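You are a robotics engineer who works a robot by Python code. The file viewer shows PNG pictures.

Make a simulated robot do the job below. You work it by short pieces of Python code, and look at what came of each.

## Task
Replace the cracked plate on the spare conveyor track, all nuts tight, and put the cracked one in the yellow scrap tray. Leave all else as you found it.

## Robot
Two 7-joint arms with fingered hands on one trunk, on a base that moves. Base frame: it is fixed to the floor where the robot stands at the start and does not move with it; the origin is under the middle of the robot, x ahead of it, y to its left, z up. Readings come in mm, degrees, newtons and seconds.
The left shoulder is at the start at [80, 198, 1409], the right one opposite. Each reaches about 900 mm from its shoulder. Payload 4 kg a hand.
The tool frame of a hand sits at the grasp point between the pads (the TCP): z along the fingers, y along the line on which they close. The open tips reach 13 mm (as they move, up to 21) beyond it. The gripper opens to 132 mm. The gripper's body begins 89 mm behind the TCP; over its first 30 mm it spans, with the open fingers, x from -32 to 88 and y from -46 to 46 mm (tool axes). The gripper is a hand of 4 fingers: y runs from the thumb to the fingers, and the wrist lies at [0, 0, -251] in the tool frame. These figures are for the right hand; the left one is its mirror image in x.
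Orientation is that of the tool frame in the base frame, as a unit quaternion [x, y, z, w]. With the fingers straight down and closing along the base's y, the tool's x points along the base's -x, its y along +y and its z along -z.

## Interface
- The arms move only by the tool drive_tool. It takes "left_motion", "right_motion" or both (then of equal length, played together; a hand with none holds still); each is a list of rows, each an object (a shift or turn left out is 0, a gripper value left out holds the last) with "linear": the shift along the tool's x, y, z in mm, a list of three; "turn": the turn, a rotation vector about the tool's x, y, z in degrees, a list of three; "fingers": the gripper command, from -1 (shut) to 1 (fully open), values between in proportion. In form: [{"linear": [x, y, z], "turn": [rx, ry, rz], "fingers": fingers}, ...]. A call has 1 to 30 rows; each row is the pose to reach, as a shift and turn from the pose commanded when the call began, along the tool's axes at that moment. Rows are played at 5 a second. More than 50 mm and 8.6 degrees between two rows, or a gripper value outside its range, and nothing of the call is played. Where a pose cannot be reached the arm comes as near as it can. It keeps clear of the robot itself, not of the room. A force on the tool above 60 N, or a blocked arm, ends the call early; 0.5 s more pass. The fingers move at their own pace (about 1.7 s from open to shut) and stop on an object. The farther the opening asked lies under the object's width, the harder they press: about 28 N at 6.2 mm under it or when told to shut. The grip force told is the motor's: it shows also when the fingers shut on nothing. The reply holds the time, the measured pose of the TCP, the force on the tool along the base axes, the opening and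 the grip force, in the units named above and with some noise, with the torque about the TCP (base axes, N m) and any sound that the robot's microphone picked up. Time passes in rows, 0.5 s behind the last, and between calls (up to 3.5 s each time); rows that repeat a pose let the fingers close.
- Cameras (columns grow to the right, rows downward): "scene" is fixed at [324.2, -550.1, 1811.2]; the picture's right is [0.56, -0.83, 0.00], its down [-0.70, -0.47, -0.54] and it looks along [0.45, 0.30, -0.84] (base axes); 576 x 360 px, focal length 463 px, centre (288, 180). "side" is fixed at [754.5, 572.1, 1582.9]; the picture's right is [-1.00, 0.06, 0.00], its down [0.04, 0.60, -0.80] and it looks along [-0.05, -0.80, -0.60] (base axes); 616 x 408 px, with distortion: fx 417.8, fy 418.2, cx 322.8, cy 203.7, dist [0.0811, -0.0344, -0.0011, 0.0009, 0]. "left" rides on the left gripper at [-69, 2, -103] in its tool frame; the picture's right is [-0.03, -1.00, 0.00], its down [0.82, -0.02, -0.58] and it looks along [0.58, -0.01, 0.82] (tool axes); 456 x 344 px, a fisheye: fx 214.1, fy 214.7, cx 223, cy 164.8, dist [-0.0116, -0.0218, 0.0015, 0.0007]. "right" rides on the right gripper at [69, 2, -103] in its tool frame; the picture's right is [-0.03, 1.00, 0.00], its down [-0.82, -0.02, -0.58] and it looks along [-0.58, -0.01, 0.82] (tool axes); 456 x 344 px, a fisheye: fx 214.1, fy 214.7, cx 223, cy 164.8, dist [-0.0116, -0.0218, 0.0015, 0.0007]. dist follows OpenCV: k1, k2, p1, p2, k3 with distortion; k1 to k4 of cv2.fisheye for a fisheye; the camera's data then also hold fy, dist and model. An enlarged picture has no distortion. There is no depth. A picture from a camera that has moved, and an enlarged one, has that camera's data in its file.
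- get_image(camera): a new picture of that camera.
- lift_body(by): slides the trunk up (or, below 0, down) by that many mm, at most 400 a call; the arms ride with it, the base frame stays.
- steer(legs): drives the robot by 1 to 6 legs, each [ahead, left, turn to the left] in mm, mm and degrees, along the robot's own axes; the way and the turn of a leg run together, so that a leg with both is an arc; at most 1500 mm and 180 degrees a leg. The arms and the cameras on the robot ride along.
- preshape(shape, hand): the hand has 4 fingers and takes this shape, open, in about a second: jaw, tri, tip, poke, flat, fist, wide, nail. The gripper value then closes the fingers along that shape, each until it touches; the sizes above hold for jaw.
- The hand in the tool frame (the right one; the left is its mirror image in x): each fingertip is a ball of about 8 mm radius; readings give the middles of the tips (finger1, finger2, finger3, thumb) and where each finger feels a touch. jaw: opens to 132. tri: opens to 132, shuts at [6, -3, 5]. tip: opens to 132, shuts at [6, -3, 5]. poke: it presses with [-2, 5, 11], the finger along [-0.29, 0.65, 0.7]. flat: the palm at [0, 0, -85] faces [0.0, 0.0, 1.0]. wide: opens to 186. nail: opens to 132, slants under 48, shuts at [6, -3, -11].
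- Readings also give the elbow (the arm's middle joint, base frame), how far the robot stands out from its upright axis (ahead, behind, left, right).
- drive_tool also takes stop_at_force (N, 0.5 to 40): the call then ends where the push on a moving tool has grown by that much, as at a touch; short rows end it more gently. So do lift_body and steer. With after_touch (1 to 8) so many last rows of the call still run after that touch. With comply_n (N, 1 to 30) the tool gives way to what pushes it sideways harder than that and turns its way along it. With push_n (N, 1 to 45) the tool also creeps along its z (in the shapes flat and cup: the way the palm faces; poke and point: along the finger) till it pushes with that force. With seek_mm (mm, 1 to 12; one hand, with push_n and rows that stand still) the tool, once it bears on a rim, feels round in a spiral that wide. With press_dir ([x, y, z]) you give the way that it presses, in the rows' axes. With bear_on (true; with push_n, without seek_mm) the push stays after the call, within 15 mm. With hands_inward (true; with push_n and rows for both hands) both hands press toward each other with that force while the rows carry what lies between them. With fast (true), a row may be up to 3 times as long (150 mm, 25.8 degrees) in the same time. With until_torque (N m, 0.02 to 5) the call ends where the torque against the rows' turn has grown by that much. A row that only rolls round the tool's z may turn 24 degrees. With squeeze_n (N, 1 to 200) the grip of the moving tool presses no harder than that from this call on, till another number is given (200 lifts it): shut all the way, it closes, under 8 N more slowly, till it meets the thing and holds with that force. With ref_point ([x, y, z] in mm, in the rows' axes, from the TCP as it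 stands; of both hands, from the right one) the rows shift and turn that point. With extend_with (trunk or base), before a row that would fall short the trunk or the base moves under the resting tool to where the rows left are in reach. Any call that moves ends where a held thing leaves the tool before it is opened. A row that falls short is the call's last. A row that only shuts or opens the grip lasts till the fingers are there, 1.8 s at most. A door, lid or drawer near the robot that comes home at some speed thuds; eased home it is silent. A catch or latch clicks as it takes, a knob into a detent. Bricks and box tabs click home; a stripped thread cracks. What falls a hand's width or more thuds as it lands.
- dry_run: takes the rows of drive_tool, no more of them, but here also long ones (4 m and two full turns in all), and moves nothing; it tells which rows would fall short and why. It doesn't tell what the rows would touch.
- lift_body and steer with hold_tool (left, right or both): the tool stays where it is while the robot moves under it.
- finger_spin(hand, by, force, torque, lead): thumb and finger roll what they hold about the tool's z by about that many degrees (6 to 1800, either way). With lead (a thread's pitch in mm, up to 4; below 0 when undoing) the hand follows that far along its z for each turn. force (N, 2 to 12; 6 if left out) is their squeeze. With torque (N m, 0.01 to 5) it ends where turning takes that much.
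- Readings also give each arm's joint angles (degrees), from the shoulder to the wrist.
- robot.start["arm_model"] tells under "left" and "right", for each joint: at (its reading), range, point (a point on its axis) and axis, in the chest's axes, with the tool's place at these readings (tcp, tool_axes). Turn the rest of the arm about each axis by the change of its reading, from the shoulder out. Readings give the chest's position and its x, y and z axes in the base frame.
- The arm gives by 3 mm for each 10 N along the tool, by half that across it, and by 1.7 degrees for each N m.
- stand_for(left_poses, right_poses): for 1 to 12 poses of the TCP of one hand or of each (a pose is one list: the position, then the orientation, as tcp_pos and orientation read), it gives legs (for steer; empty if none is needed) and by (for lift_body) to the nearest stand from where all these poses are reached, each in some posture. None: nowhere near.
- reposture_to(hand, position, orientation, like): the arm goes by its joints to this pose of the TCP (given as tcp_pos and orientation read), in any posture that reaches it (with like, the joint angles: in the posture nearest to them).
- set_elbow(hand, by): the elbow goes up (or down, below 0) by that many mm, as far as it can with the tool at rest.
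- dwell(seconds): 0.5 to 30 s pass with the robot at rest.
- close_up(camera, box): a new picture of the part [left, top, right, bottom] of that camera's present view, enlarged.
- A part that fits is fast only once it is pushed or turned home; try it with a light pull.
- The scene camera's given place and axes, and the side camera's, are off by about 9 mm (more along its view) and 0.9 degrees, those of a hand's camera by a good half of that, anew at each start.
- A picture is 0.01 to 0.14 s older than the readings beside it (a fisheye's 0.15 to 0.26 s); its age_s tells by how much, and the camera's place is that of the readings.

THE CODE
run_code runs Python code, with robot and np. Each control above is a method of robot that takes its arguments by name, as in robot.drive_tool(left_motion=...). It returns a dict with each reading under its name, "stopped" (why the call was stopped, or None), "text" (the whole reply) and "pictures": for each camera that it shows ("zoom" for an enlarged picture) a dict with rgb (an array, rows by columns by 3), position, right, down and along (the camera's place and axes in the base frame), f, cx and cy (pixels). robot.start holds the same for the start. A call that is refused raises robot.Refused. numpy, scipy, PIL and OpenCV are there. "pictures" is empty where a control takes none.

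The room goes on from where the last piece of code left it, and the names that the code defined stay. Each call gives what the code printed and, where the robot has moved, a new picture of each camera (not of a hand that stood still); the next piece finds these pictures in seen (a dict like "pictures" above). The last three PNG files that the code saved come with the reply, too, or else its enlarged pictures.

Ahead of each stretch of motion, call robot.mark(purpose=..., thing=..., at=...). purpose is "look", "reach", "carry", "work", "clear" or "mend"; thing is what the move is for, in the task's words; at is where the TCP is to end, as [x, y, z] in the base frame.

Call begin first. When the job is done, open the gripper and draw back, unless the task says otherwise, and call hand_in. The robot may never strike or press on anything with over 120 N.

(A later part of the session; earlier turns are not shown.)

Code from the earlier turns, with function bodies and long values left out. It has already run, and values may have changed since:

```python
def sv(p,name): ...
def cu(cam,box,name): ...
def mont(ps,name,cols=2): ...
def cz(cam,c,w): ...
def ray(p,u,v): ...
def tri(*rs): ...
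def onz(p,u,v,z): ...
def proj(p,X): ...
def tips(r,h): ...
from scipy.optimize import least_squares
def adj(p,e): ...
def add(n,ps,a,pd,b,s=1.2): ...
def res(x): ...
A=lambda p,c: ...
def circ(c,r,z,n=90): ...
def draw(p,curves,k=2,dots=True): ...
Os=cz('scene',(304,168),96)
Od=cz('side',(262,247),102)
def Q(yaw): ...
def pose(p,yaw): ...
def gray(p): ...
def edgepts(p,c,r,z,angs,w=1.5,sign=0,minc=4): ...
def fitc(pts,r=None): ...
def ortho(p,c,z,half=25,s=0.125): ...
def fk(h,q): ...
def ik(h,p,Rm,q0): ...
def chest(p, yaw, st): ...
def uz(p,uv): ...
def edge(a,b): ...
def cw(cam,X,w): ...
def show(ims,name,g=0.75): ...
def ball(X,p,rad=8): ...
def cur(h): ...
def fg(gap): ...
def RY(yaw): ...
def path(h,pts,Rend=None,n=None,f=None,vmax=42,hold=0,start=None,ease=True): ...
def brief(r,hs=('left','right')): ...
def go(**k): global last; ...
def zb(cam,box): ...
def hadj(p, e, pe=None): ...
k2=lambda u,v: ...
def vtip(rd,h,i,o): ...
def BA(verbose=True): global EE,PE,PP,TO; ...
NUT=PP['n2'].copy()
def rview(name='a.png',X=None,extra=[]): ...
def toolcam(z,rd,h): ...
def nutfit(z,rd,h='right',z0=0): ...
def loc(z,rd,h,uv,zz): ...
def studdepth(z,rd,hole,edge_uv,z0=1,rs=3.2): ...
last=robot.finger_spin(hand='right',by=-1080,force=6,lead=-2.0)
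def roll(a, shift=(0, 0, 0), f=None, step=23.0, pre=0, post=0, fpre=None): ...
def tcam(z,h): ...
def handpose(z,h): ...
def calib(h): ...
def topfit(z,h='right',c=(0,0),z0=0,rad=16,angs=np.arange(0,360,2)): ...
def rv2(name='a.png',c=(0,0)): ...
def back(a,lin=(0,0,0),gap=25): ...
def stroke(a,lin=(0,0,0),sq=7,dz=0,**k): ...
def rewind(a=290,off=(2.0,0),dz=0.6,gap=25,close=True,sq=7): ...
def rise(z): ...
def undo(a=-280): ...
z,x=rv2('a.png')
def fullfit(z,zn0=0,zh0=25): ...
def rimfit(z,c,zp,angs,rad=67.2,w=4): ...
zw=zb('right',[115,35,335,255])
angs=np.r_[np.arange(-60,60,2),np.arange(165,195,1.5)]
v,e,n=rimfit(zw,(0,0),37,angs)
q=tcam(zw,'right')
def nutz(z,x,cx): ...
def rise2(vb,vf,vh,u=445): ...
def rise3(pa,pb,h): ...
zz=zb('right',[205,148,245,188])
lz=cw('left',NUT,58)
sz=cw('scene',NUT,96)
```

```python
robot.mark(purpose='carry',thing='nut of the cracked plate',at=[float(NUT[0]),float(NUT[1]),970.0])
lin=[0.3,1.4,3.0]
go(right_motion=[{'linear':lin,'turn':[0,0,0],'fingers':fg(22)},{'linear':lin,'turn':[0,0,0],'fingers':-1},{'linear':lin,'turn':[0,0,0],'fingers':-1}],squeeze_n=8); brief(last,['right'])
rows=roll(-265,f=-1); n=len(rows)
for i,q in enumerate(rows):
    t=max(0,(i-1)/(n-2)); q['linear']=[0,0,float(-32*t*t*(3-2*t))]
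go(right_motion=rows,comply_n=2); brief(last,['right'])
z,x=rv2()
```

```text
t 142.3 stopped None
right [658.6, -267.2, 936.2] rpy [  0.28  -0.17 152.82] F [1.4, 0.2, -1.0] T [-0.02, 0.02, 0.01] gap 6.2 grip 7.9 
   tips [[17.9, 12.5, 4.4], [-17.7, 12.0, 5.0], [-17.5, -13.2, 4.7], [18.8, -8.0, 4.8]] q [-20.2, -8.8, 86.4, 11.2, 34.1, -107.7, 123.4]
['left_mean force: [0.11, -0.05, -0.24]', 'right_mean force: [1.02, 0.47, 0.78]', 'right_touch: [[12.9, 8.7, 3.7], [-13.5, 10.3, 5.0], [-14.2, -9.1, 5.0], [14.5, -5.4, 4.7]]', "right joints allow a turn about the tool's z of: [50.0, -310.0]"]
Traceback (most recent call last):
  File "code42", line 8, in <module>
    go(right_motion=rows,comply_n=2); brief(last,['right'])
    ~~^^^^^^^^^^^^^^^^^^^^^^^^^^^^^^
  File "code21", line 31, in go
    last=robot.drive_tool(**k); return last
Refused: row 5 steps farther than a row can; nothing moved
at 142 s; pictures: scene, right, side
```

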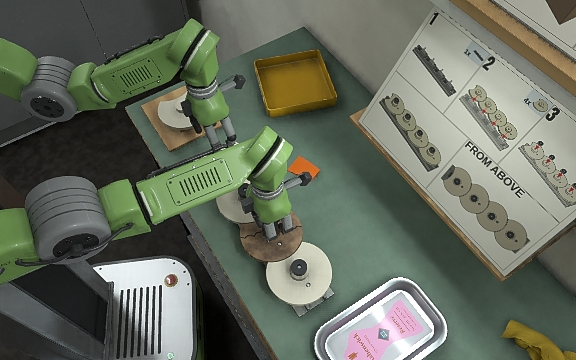

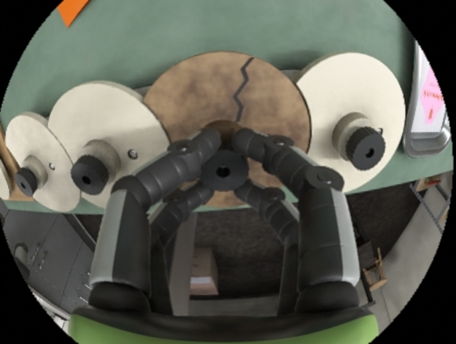

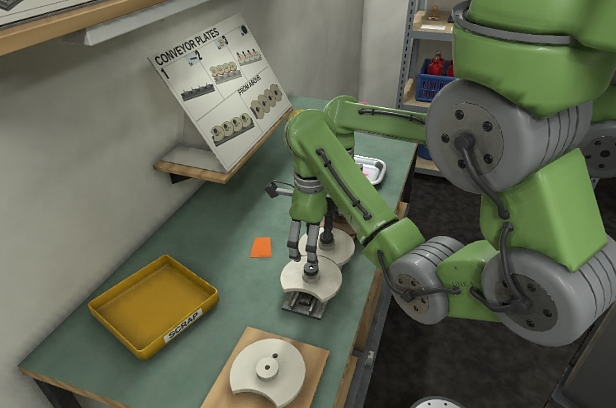

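```python
zs_=[0,1.5,4,8,13,19,26,32,36]
rows=[{'linear':[0,0,-float(v)],'turn':[0,0,-8.0*(i+1)],'fingers':-1} for i,v in enumerate(zs_)]
go(right_motion=rows,comply_n=2); brief(last,['right'])
z,x=rv2()
lz=cw('left',NUT,70); sz=cw('scene',NUT,96)
show([draw(lz,[],1),draw(sz,[],1)],'b.png',0.6)
```

```text
t 144.6 stopped None
right [657.4, -266.7, 973.3] rpy [  -0.19   -0.17 -134.97] F [0.7, -0.3, 0.2] T [0.01, 0.0, -0.01] gap 0.0 grip 5.7 
   tips [[18.2, 6.2, 4.4], [-17.7, 8.2, 4.0], [-18.1, -10.4, 4.6], [20.2, -2.8, 4.1]] q [-20.1, -9.7, 86.2, 19.4, 39.8, -118.3, 56.8]
['right_touch: [[14.6, 4.7, 4.1], [-13.3, 4.1, 4.5], [-13.1, -8.3, 4.8], [15.9, -3.4, 9.4]]', "right joints allow a turn about the tool's z of: [120.0, -260.0]"]
nut in tool [ 0.83 -1.19 16.02] 0.46 114
at 145 s; pictures: scene, right, side, a.png, b.png
```

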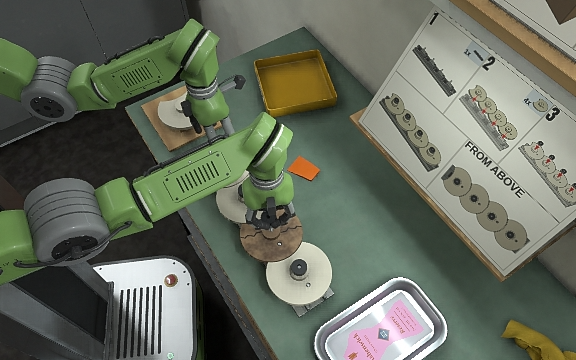

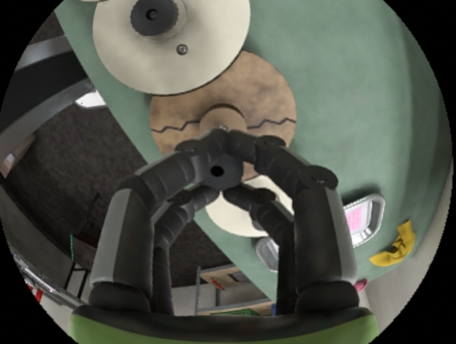

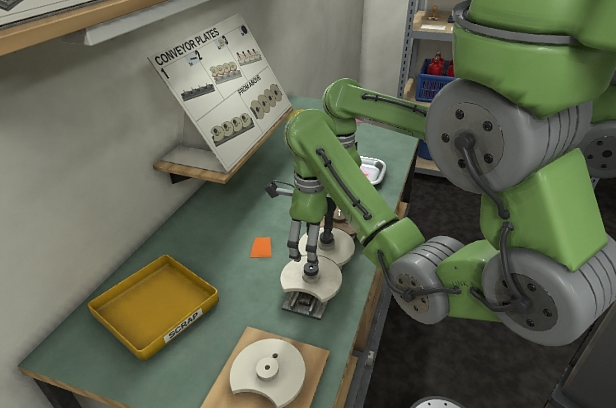

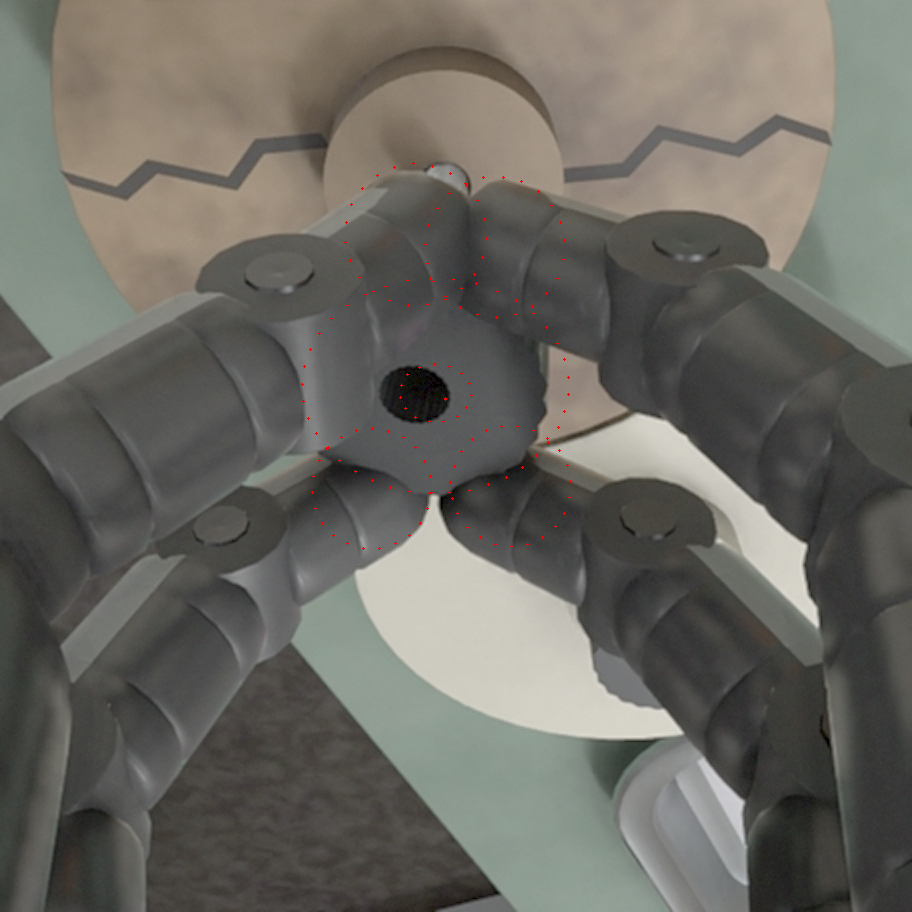

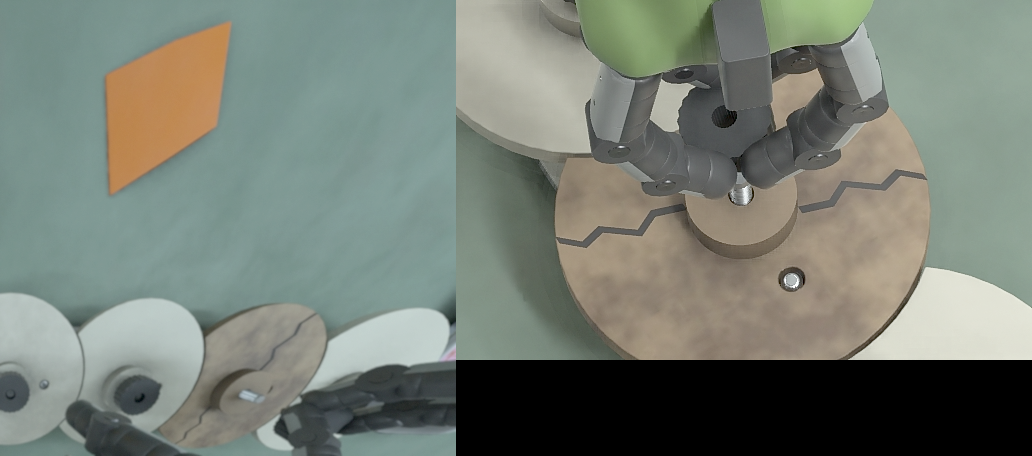

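```python
zz=zb('right',[190,140,255,205]); lz=zb('left',[395,105,456,175]); sz=cw('scene',np.array(last['right_tcp_pos']),60); dz_=cw('side',np.array(last['right_tcp_pos']),60)
show([draw(zz,[],1),draw(lz,[],1)],'a.png',0.45); show([draw(sz,[],2)],'b.png',0.55); show([draw(dz_,[],1)],'c.png',0.55)
```

```text
at 145 s; pictures: a.png, b.png, c.png
```

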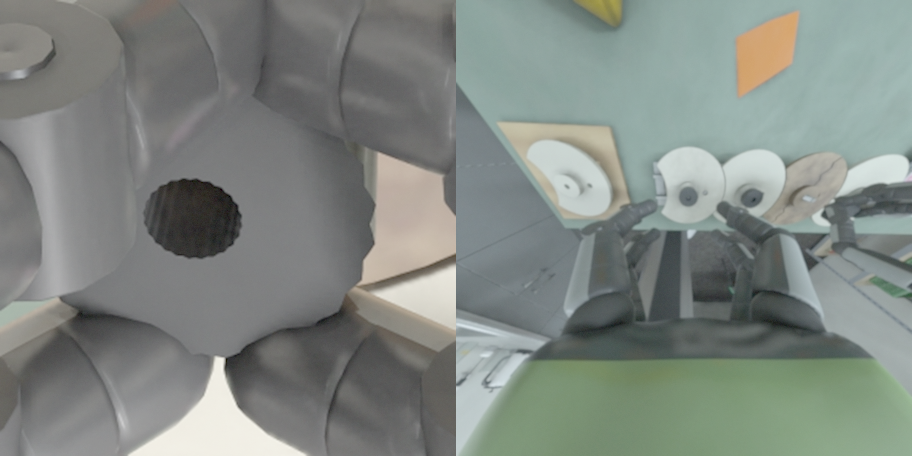

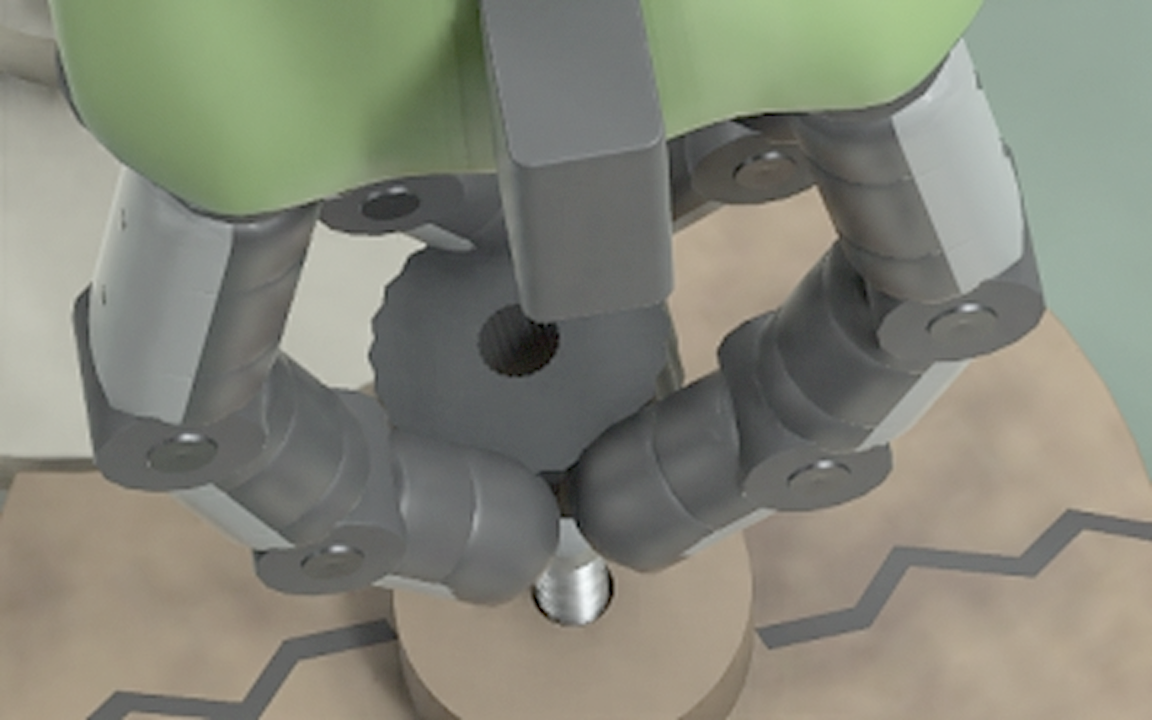

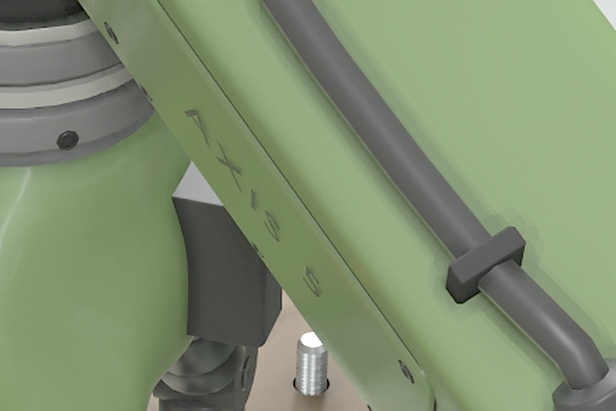

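```python
A=lambda p,c: adj(p,EE[c])
def cw(cam,X,w):
    p=robot.get_image(camera=cam)['pictures'][cam]
    p=A(p,cam) if cam in('scene','side') else hadj(p,EE[cam])
    c=proj(p,X)[0]; H,Wd_=p['rgb'].shape[:2]
    h=w*(H/Wd_) if cam in('scene','side') else w
    c=np.clip(c,[w/2,h/2],[Wd_-w/2,H-h/2])
    return robot.close_up(camera=cam,box=[float(c[0]-w/2),float(c[1]-h/2),float(c[0]+w/2),float(c[1]+h/2)])['pictures']['zoom']
os_,od=A(Os,'scene'),A(Od,'side')
print(tri(ray(os_,261,107),ray(od,234,268)),tri(ray(os_,186,193),ray(od,364,266)))
TD=(PP['n0']-PP['n3']); TD[2]=0; TD/=np.linalg.norm(TD); TN=np.array([TD[1],-TD[0],0]); print(TD,TN,np.degrees(np.arctan2(TN[1],TN[0])))
PK=(PP['n2']+PP['n3'])/2+TN*108; PK[2]=854; print(PK)
rows=path('right',[[PK[0]-25,PK[1]+22,972],[PK[0]-2,PK[1]+2,940],[PK[0],PK[1],872]],RY(-22.4),n=24)
d=robot.dry_run(right_motion=rows); print(d['text'])
```

```text
(array([ 884.58, -188.27,  854.67]), [0.0, 0.0]) (array([ 831.75, -186.42,  854.14]), [0.0, 0.0])
[0.38 0.92 0.  ] [ 0.92 -0.38  0.  ] -22.418126948718303
[ 735.28 -357.64  854.  ]
every row is in reach
right fingertips at the last pose, as now bent (base frame): [[721.0, -345.0, 867.0], [754.0, -359.0, 868.0], [747.0, -376.0, 867.0], [715.0, -354.0, 867.0]]
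at 145 s; pictures: scene, side
```

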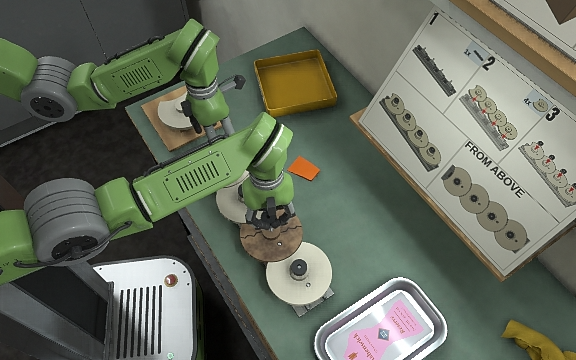

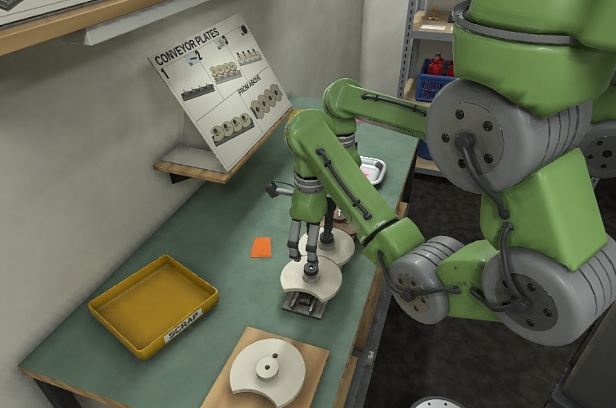

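```python
def path2(h,pts,Rend,n,nr,f=None,start=None):
    rows=path(h,pts,None,n=n,f=f,start=start); R0_=(cur(h) if start is None else start)[1]
    rv=(R0_.inv()*Rend).as_rotvec(degrees=True)
    w=np.ones(nr); w[0]=w[-1]=0.5; s=np.r_[np.cumsum(w)/w.sum(),np.ones(n-nr)]
    for q,k in zip(rows,s): q['turn']=[float(v) for v in rv*k]
    return rows
robot.mark(purpose='carry',thing='nut, set aside on the bench',at=[float(PK[0]),float(PK[1]),873.0])
rows=path2('right',[[PK[0]-30,PK[1]+33,972],[PK[0]-3,PK[1]+3,945],[PK[0],PK[1],915],[PK[0],PK[1],882]],RY(-22.4),20,15)
go(right_motion=rows); brief(last,['right'])
z,x=rv2('a.png')
if last['stopped'] is None:
    go(right_motion=[{'linear':[0,0,float(v)],'turn':[0,0,0]} for v in np.arange(2,15,1.5)],stop_at_force=2.0); brief(last,['right'])
    z,x=rv2('b.png')
```

```text
t 149.0 stopped None
right [734.7, -358.5, 881.2] rpy [ -0.04  -0.36 -22.73] F [-0.1, 0.1, -0.1] T [-0.03, 0.0, -0.01] gap 0.0 grip 5.2 
   tips [[17.8, 8.6, 4.2], [-17.9, 6.1, 3.6], [-18.2, -10.0, 5.6], [20.1, -1.5, 4.1]] q [-15.5, 36.5, 24.1, 21.4, 29.8, -97.9, -70.2]
['right_touch: [[14.7, 4.1, 3.2], [-14.4, 4.0, 5.4], [-13.8, -8.5, 4.8], [16.5, -1.9, 10.4]]', "right joints allow a turn about the tool's z of: [240.0, -100.0]"]
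nut in tool [ 0.95 -1.77 15.89] 0.45 116
t 151.3 stopped stopped in row 9 (right hand): the force on the tool changed by as much as was asked; the commanded pose now lies on the row's line, as far along as the tool got
right [735.7, -360.3, 870.3] rpy [ -0.04  -0.36 -22.73] F [-1.0, 0.4, 0.3] T [-0.02, -0.01, -0.03] gap 0.0 grip 6.3 
   tips [[17.8, 8.6, 4.2], [-17.9, 6.1, 3.6], [-18.2, -10.0, 5.6], [20.1, -1.5, 4.1]] q [-15.5, 38.7, 20.7, 20.5, 28.6, -95.1, -71.4]
['right_touch: [[14.4, 4.7, 4.1], [-13.6, 4.5, 4.6], [-14.4, -7.2, 4.4], [16.4, -1.8, 10.2]]', "right joints allow a turn about the tool's z of: [240.0, -100.0]", "stopped in row 9 (right hand): the force on the tool changed by as much as was asked; the commanded pose now lies on the row's line, as far along as the tool got"]
nut in tool [ 0.79 -0.73 15.85] 0.49 122
at 151 s; pictures: scene, right, side, a.png, b.png
```

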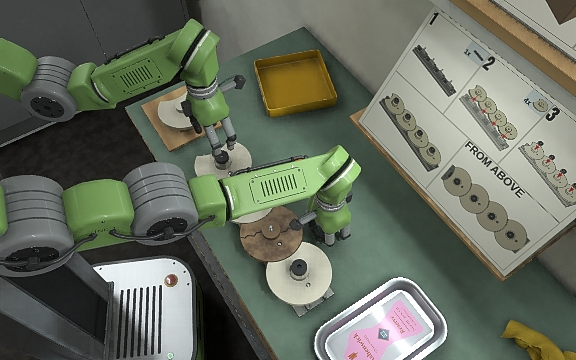

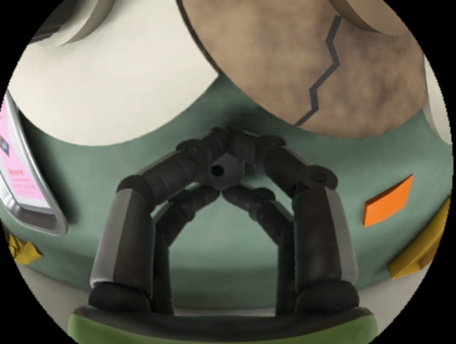

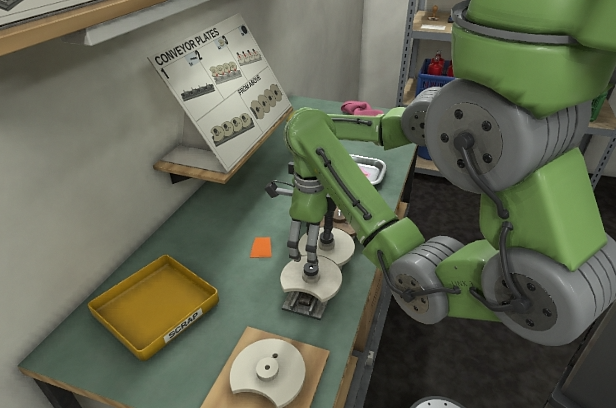

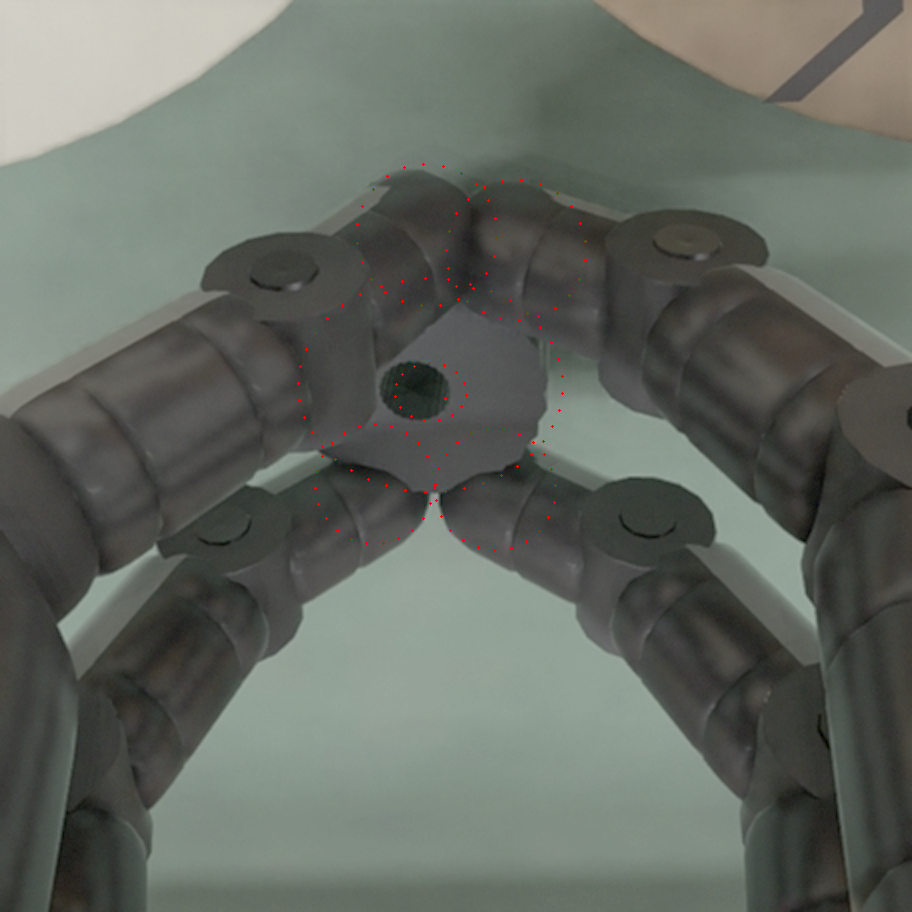

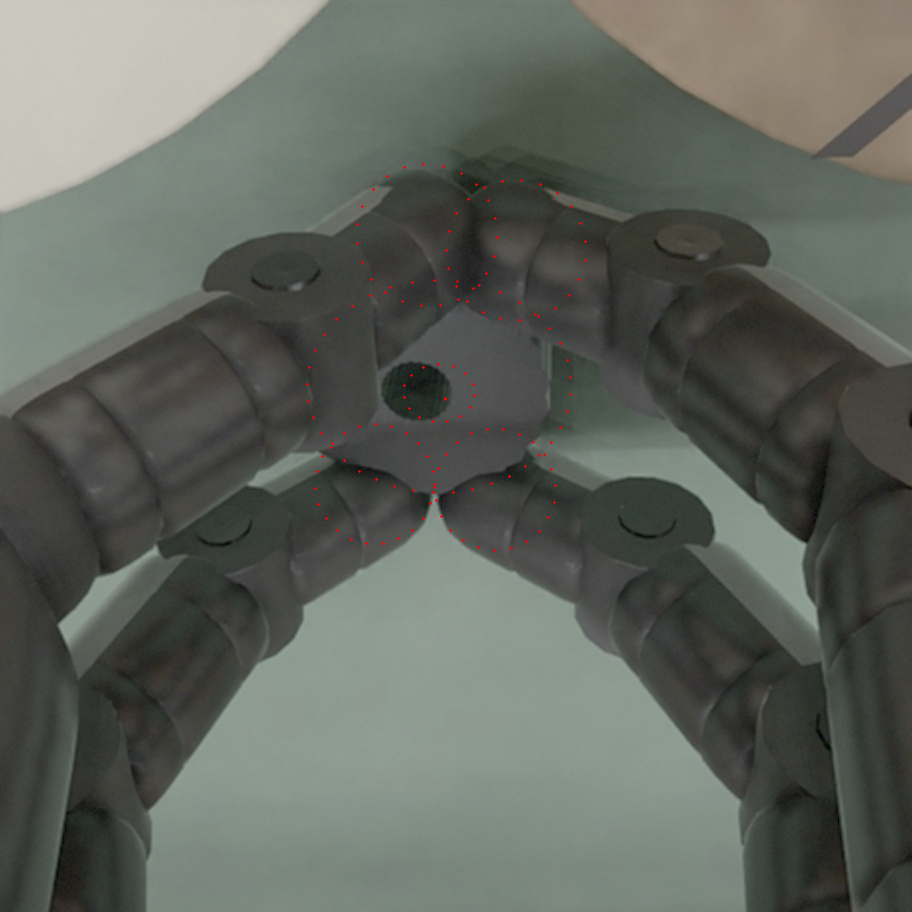

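```python
robot.mark(purpose='clear',thing='nut, set aside on the bench',at=[735.0,-360.0,940.0])
go(right_motion=[{'linear':[0,0,0],'turn':[0,0,0],'fingers':fg(16)},{'linear':[0,0,0],'turn':[0,0,0],'fingers':fg(34)}]); brief(last,['right'])
z,x=rv2('a.png'); zpark=z; rpark=last
```

```text
t 153.0 stopped None
right [735.7, -360.1, 870.3] rpy [ -0.04  -0.36 -22.73] F [0.8, -0.3, -0.2] T [0.01, 0.01, 0.02] gap 38.6 grip 8.2 
   tips [[18.7, 21.5, 4.1], [-17.8, 21.2, 3.5], [-17.9, -25.7, 4.0], [18.9, -29.9, 5.7]] q [-15.5, 38.6, 20.7, 20.6, 28.5, -95.0, -71.4]
['left_mean force: [0.13, 0.14, 0.04]', 'right_mean force: [0.22, 0.28, 0.75]', 'right_touch: [-, -, [-12.9, -24.5, 3.4], [16.3, -27.7, 3.6]]', "right joints allow a turn about the tool's z of: [240.0, -100.0]"]
nut in tool [-0.2   0.22 15.9 ] 0.41 100
at 153 s; pictures: scene, right, side, a.png
```

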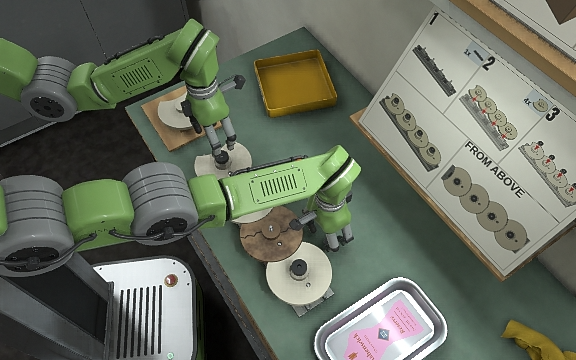

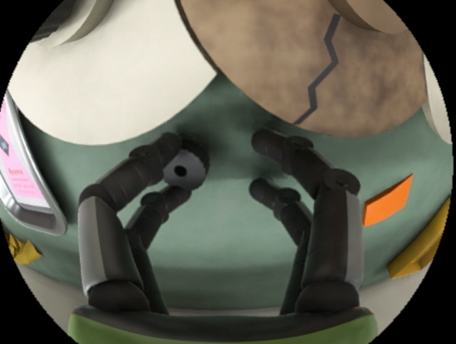

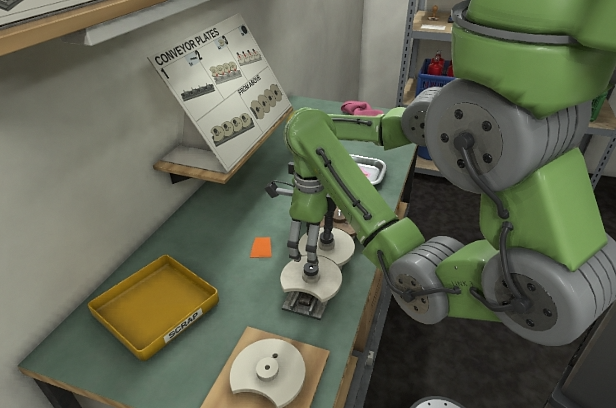

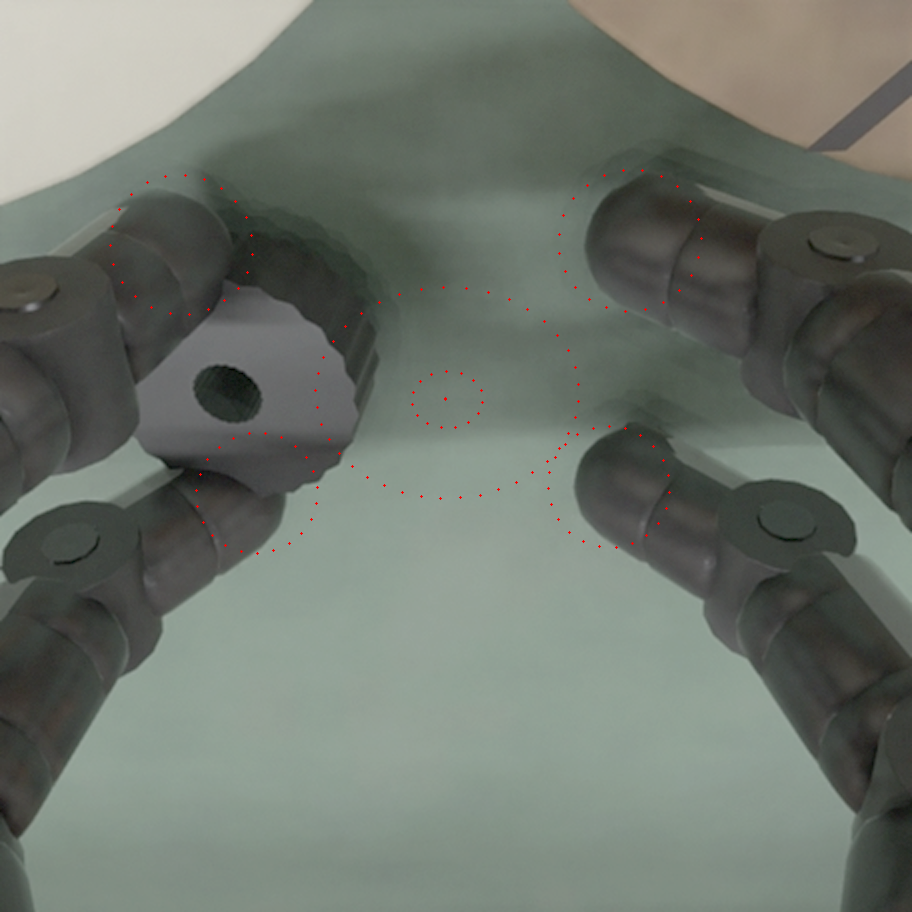

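```python
last=robot.dwell(seconds=2); brief(last,['right'])
z=zb('right',[125,110,245,230]); q=tcam(z,'right')
show([draw(q,[ball(np.array(t),q) for t in last['right_fingertips']],2)],'a.png',0.45)
sz=cw('scene',np.array(last['right_tcp_pos']),60); lz=cw('left',np.array(last['right_tcp_pos']),50)
show([draw(sz,[],2)],'b.png',0.55); show([draw(lz,[],2)],'c.png',0.55)
```

```text
t 155.0 stopped None
right [735.8, -360.0, 870.6] rpy [ -0.04  -0.36 -22.73] F [0.0, -0.2, 0.8] T [0.0, 0.01, -0.01] gap 31.5 grip 0.6 
   tips [[18.3, 24.1, 4.7], [-18.5, 23.3, 5.1], [-18.2, -22.9, 5.6], [18.9, -24.1, 5.9]] q [-15.5, 38.6, 20.7, 20.5, 28.6, -95.1, -71.4]
['left_mean force: [0.1, 0.16, -0.1]', 'right_mean force: [-0.02, 0.13, 0.22]', 'right_touch: [-, -, [-13.1, -22.3, 4.5], [16.0, -23.4, 4.4]]']
at 155 s; pictures: scene, right, side, a.png, b.png, c.png
```

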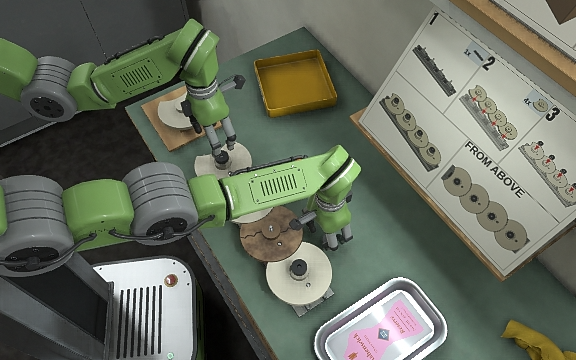

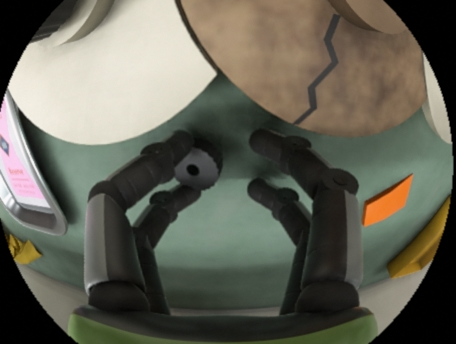

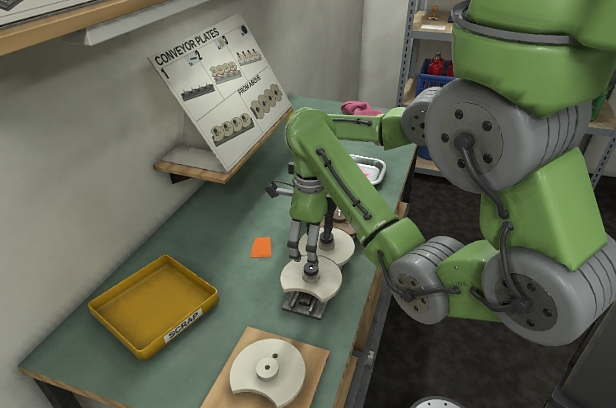

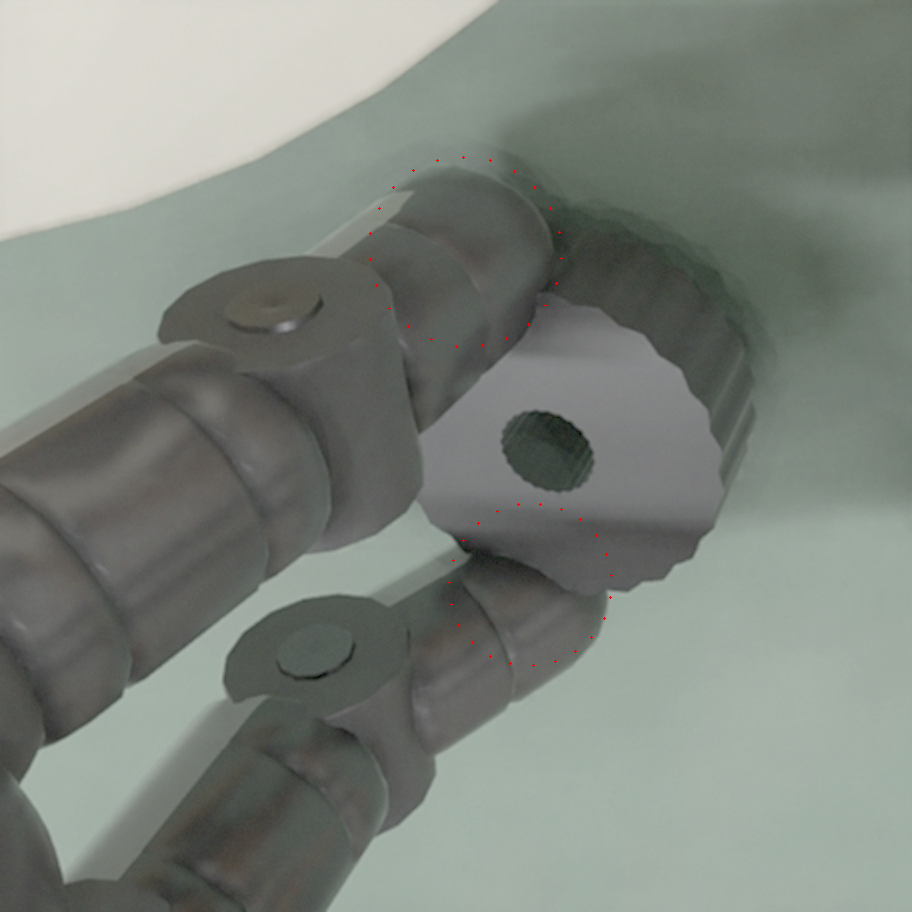

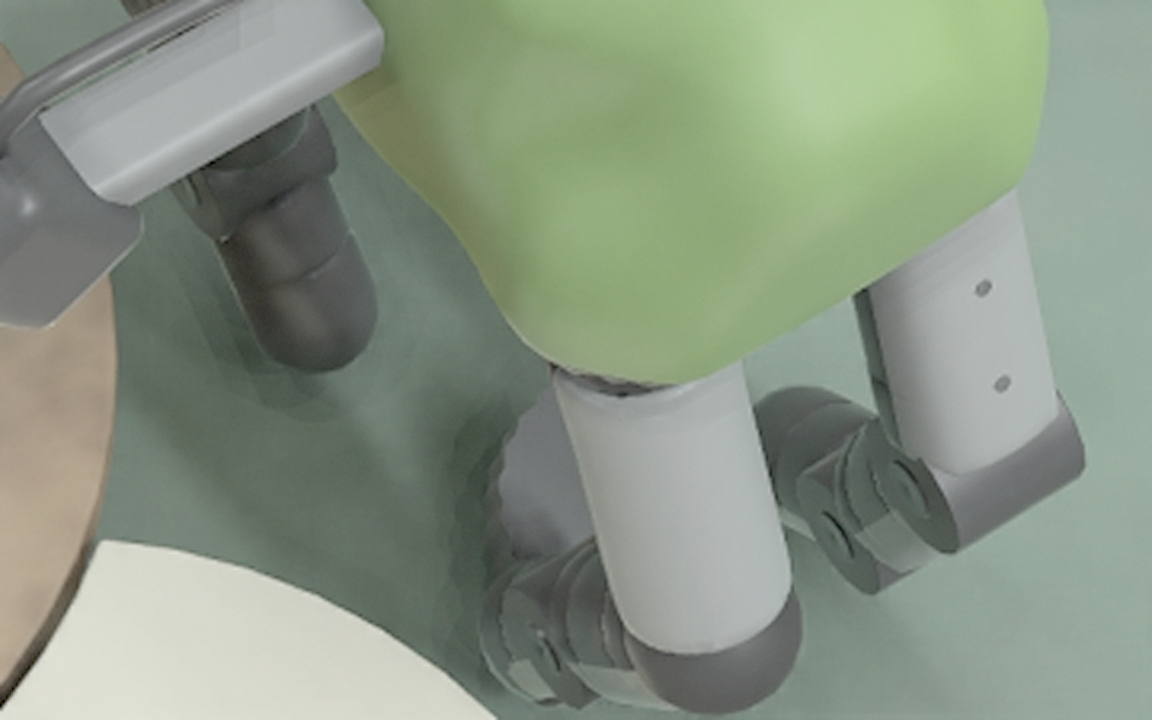

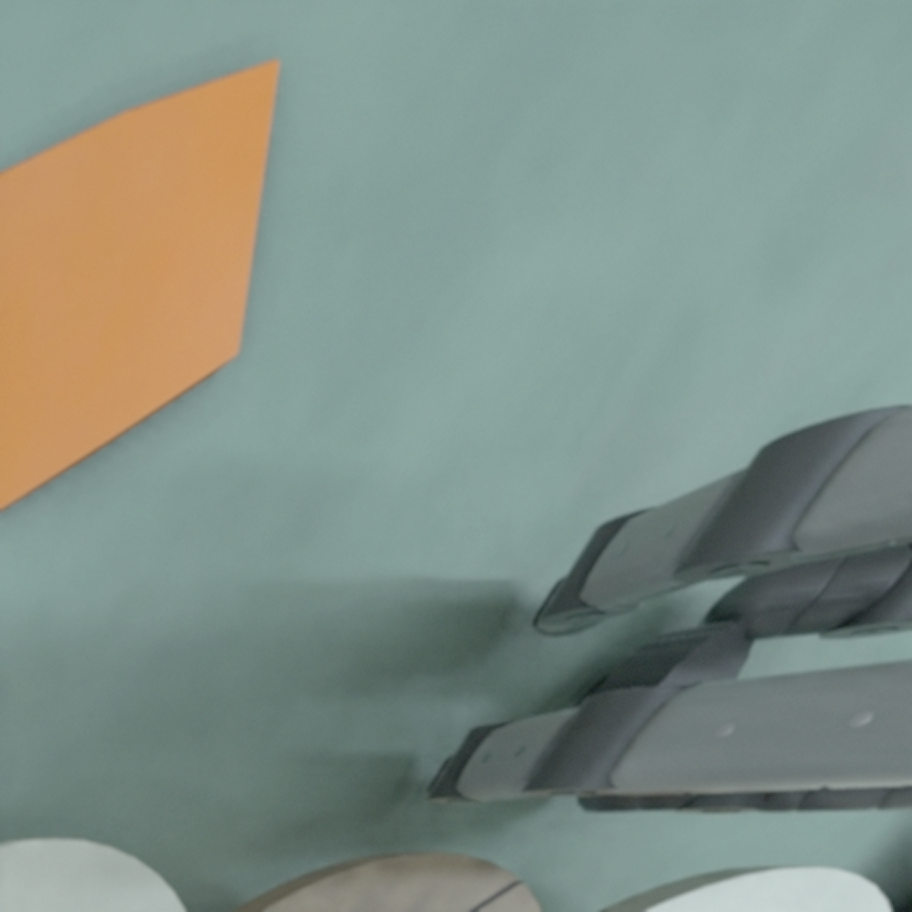

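```python
print(onz(tcam(zpark,'right'),*k2(227,393),-2),onz(tcam(z,'right'),*k2(548,451),-2))
zw0=z
last=robot.dwell(seconds=8); brief(last,['right'])
z=zb('right',[125,110,245,230]); q=tcam(z,'right')
show([draw(q,[ball(np.array(t),q) for t in last['right_fingertips']],2)],'a.png',0.45)
```

```text
[  3.12 -25.72  -2.  ] [  3.55 -17.94  -2.  ]
t 163.0 stopped None
right [735.8, -360.0, 870.6] rpy [ -0.16  -0.38 -22.73] F [-0.3, 0.2, 0.1] T [0.02, 0.03, -0.03] gap 31.6 grip 0.7 
   tips [[18.3, 24.1, 4.7], [-18.5, 23.3, 5.1], [-18.2, -22.9, 5.6], [18.9, -24.1, 5.9]] q [-15.5, 38.6, 20.7, 20.6, 28.6, -95.1, -71.4]
['left_mean force: [0.0, 0.1, -0.07]', 'right_mean force: [-0.07, 0.25, 1.07]', 'right_touch: [-, -, [-13.4, -21.3, 5.8], [16.2, -24.2, 4.3]]']
at 163 s; pictures: scene, side, a.png
```

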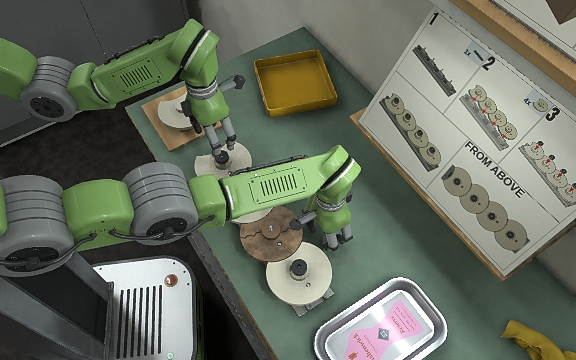

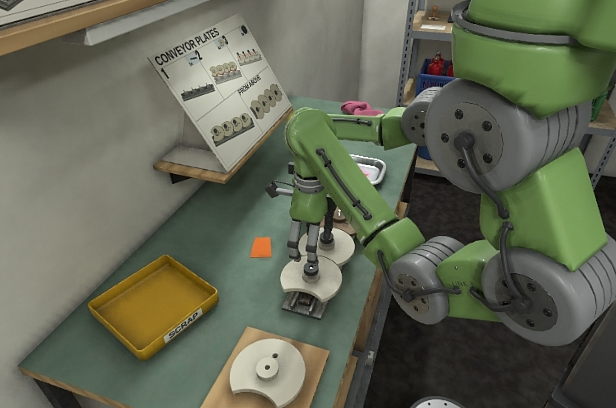

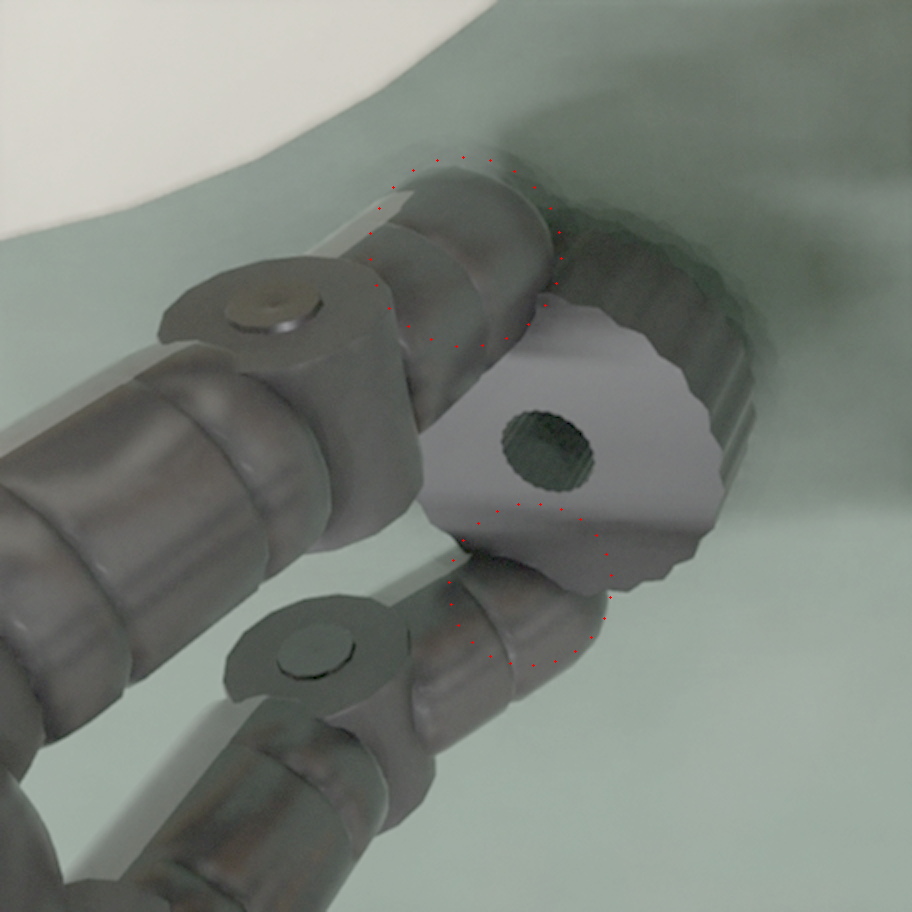

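```python
robot.mark(purpose='mend',thing='nut caught tilted in the fingers',at=[735.8,-360.0,869.0])
S={'linear':[0,0,0],'turn':[0,0,0]}
rows=[dict(S) for _ in range(3)]+[dict(S,fingers=fg(g)) for g in (22,14,6)]+[dict(S,fingers=fg(6))]
go(right_motion=rows,push_n=4.5,squeeze_n=8); brief(last,['right'])
z,x=rv2('a.png')
```

```text
t 166.7 stopped None
right [733.8, -360.6, 862.3] rpy [ -0.29  -0.29 -22.6 ] F [0.0, -1.4, 4.9] T [-0.06, 0.12, 0.06] gap 9.4 grip 8.4 
   tips [[17.5, 3.6, 3.0], [-18.1, 3.5, 2.9], [-18.1, -7.8, 3.2], [19.7, -11.8, 3.2]] q [-15.5, 40.5, 17.8, 19.9, 27.5, -92.8, -72.3]
['left_mean force: [0.09, 0.15, -0.05]', 'right_mean force: [-0.16, -0.37, 2.62]', 'right_touch: [[15.0, 2.2, 1.6], -, -, [16.5, -11.9, 8.3]]', "right joints allow a turn about the tool's z of: [240.0, -100.0]"]
nut in tool [ 0.67  0.22 16.07] 0.43 111
at 167 s; pictures: scene, right, side, a.png
```

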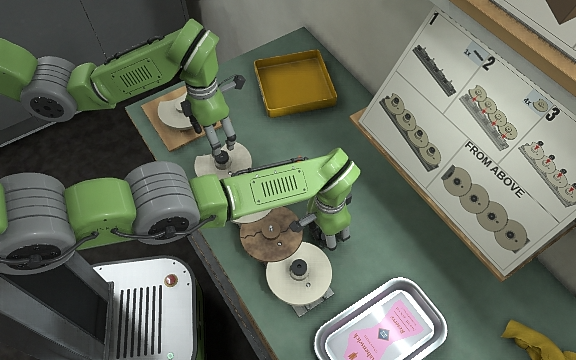

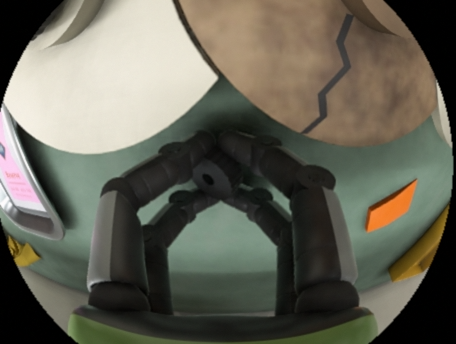

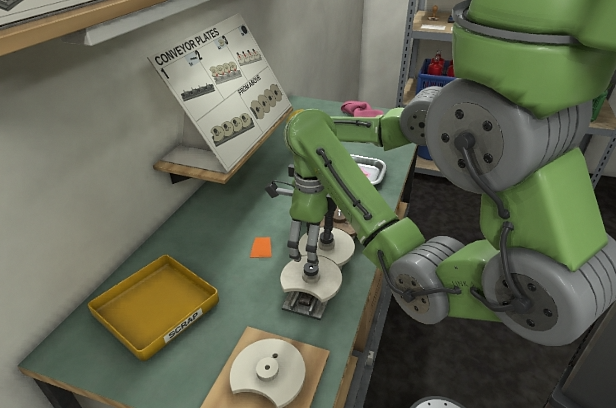

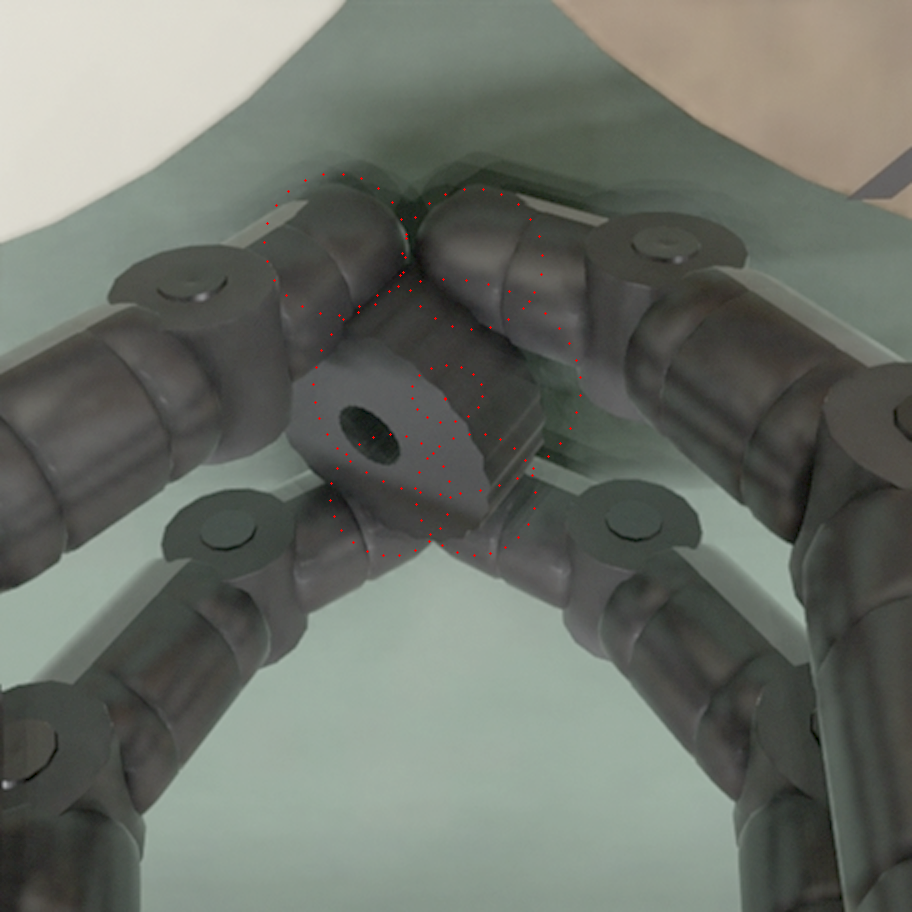

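```python
rows=[{'linear':[0,0,-2.0],'turn':[0,0,0]}]+[{'linear':[0,0,-3.0],'turn':[0,0,0],'fingers':fg(g)} for g in (16,28,40)]+[{'linear':[0,0,-3.0],'turn':[0,0,0],'fingers':fg(40)}]
go(right_motion=rows); brief(last,['right'])
z,x=rv2('a.png')
```

```text
t 169.1 stopped None
right [735.5, -359.9, 863.2] rpy [ -0.2   -0.16 -22.6 ] F [-0.1, 0.4, 1.0] T [-0.04, 0.05, -0.03] gap 34.1 grip 0.8 
   tips [[17.6, 22.3, 3.8], [-18.1, 21.7, 3.5], [-18.2, -22.1, 4.9], [17.3, -23.3, 2.6]] q [-15.6, 40.3, 18.2, 19.8, 27.7, -93.2, -72.1]
['left_mean force: [0.24, -0.19, 0.03]', 'right_mean force: [-0.19, 0.03, 1.82]', 'right_touch: [-, -, [-12.1, -21.6, 2.8], [16.7, -23.7, 8.2]]', "right joints allow a turn about the tool's z of: [240.0, -100.0]"]
nut in tool [ 1.3  -0.4  16.11] 0.42 106
at 169 s; pictures: scene, right, side, a.png
```

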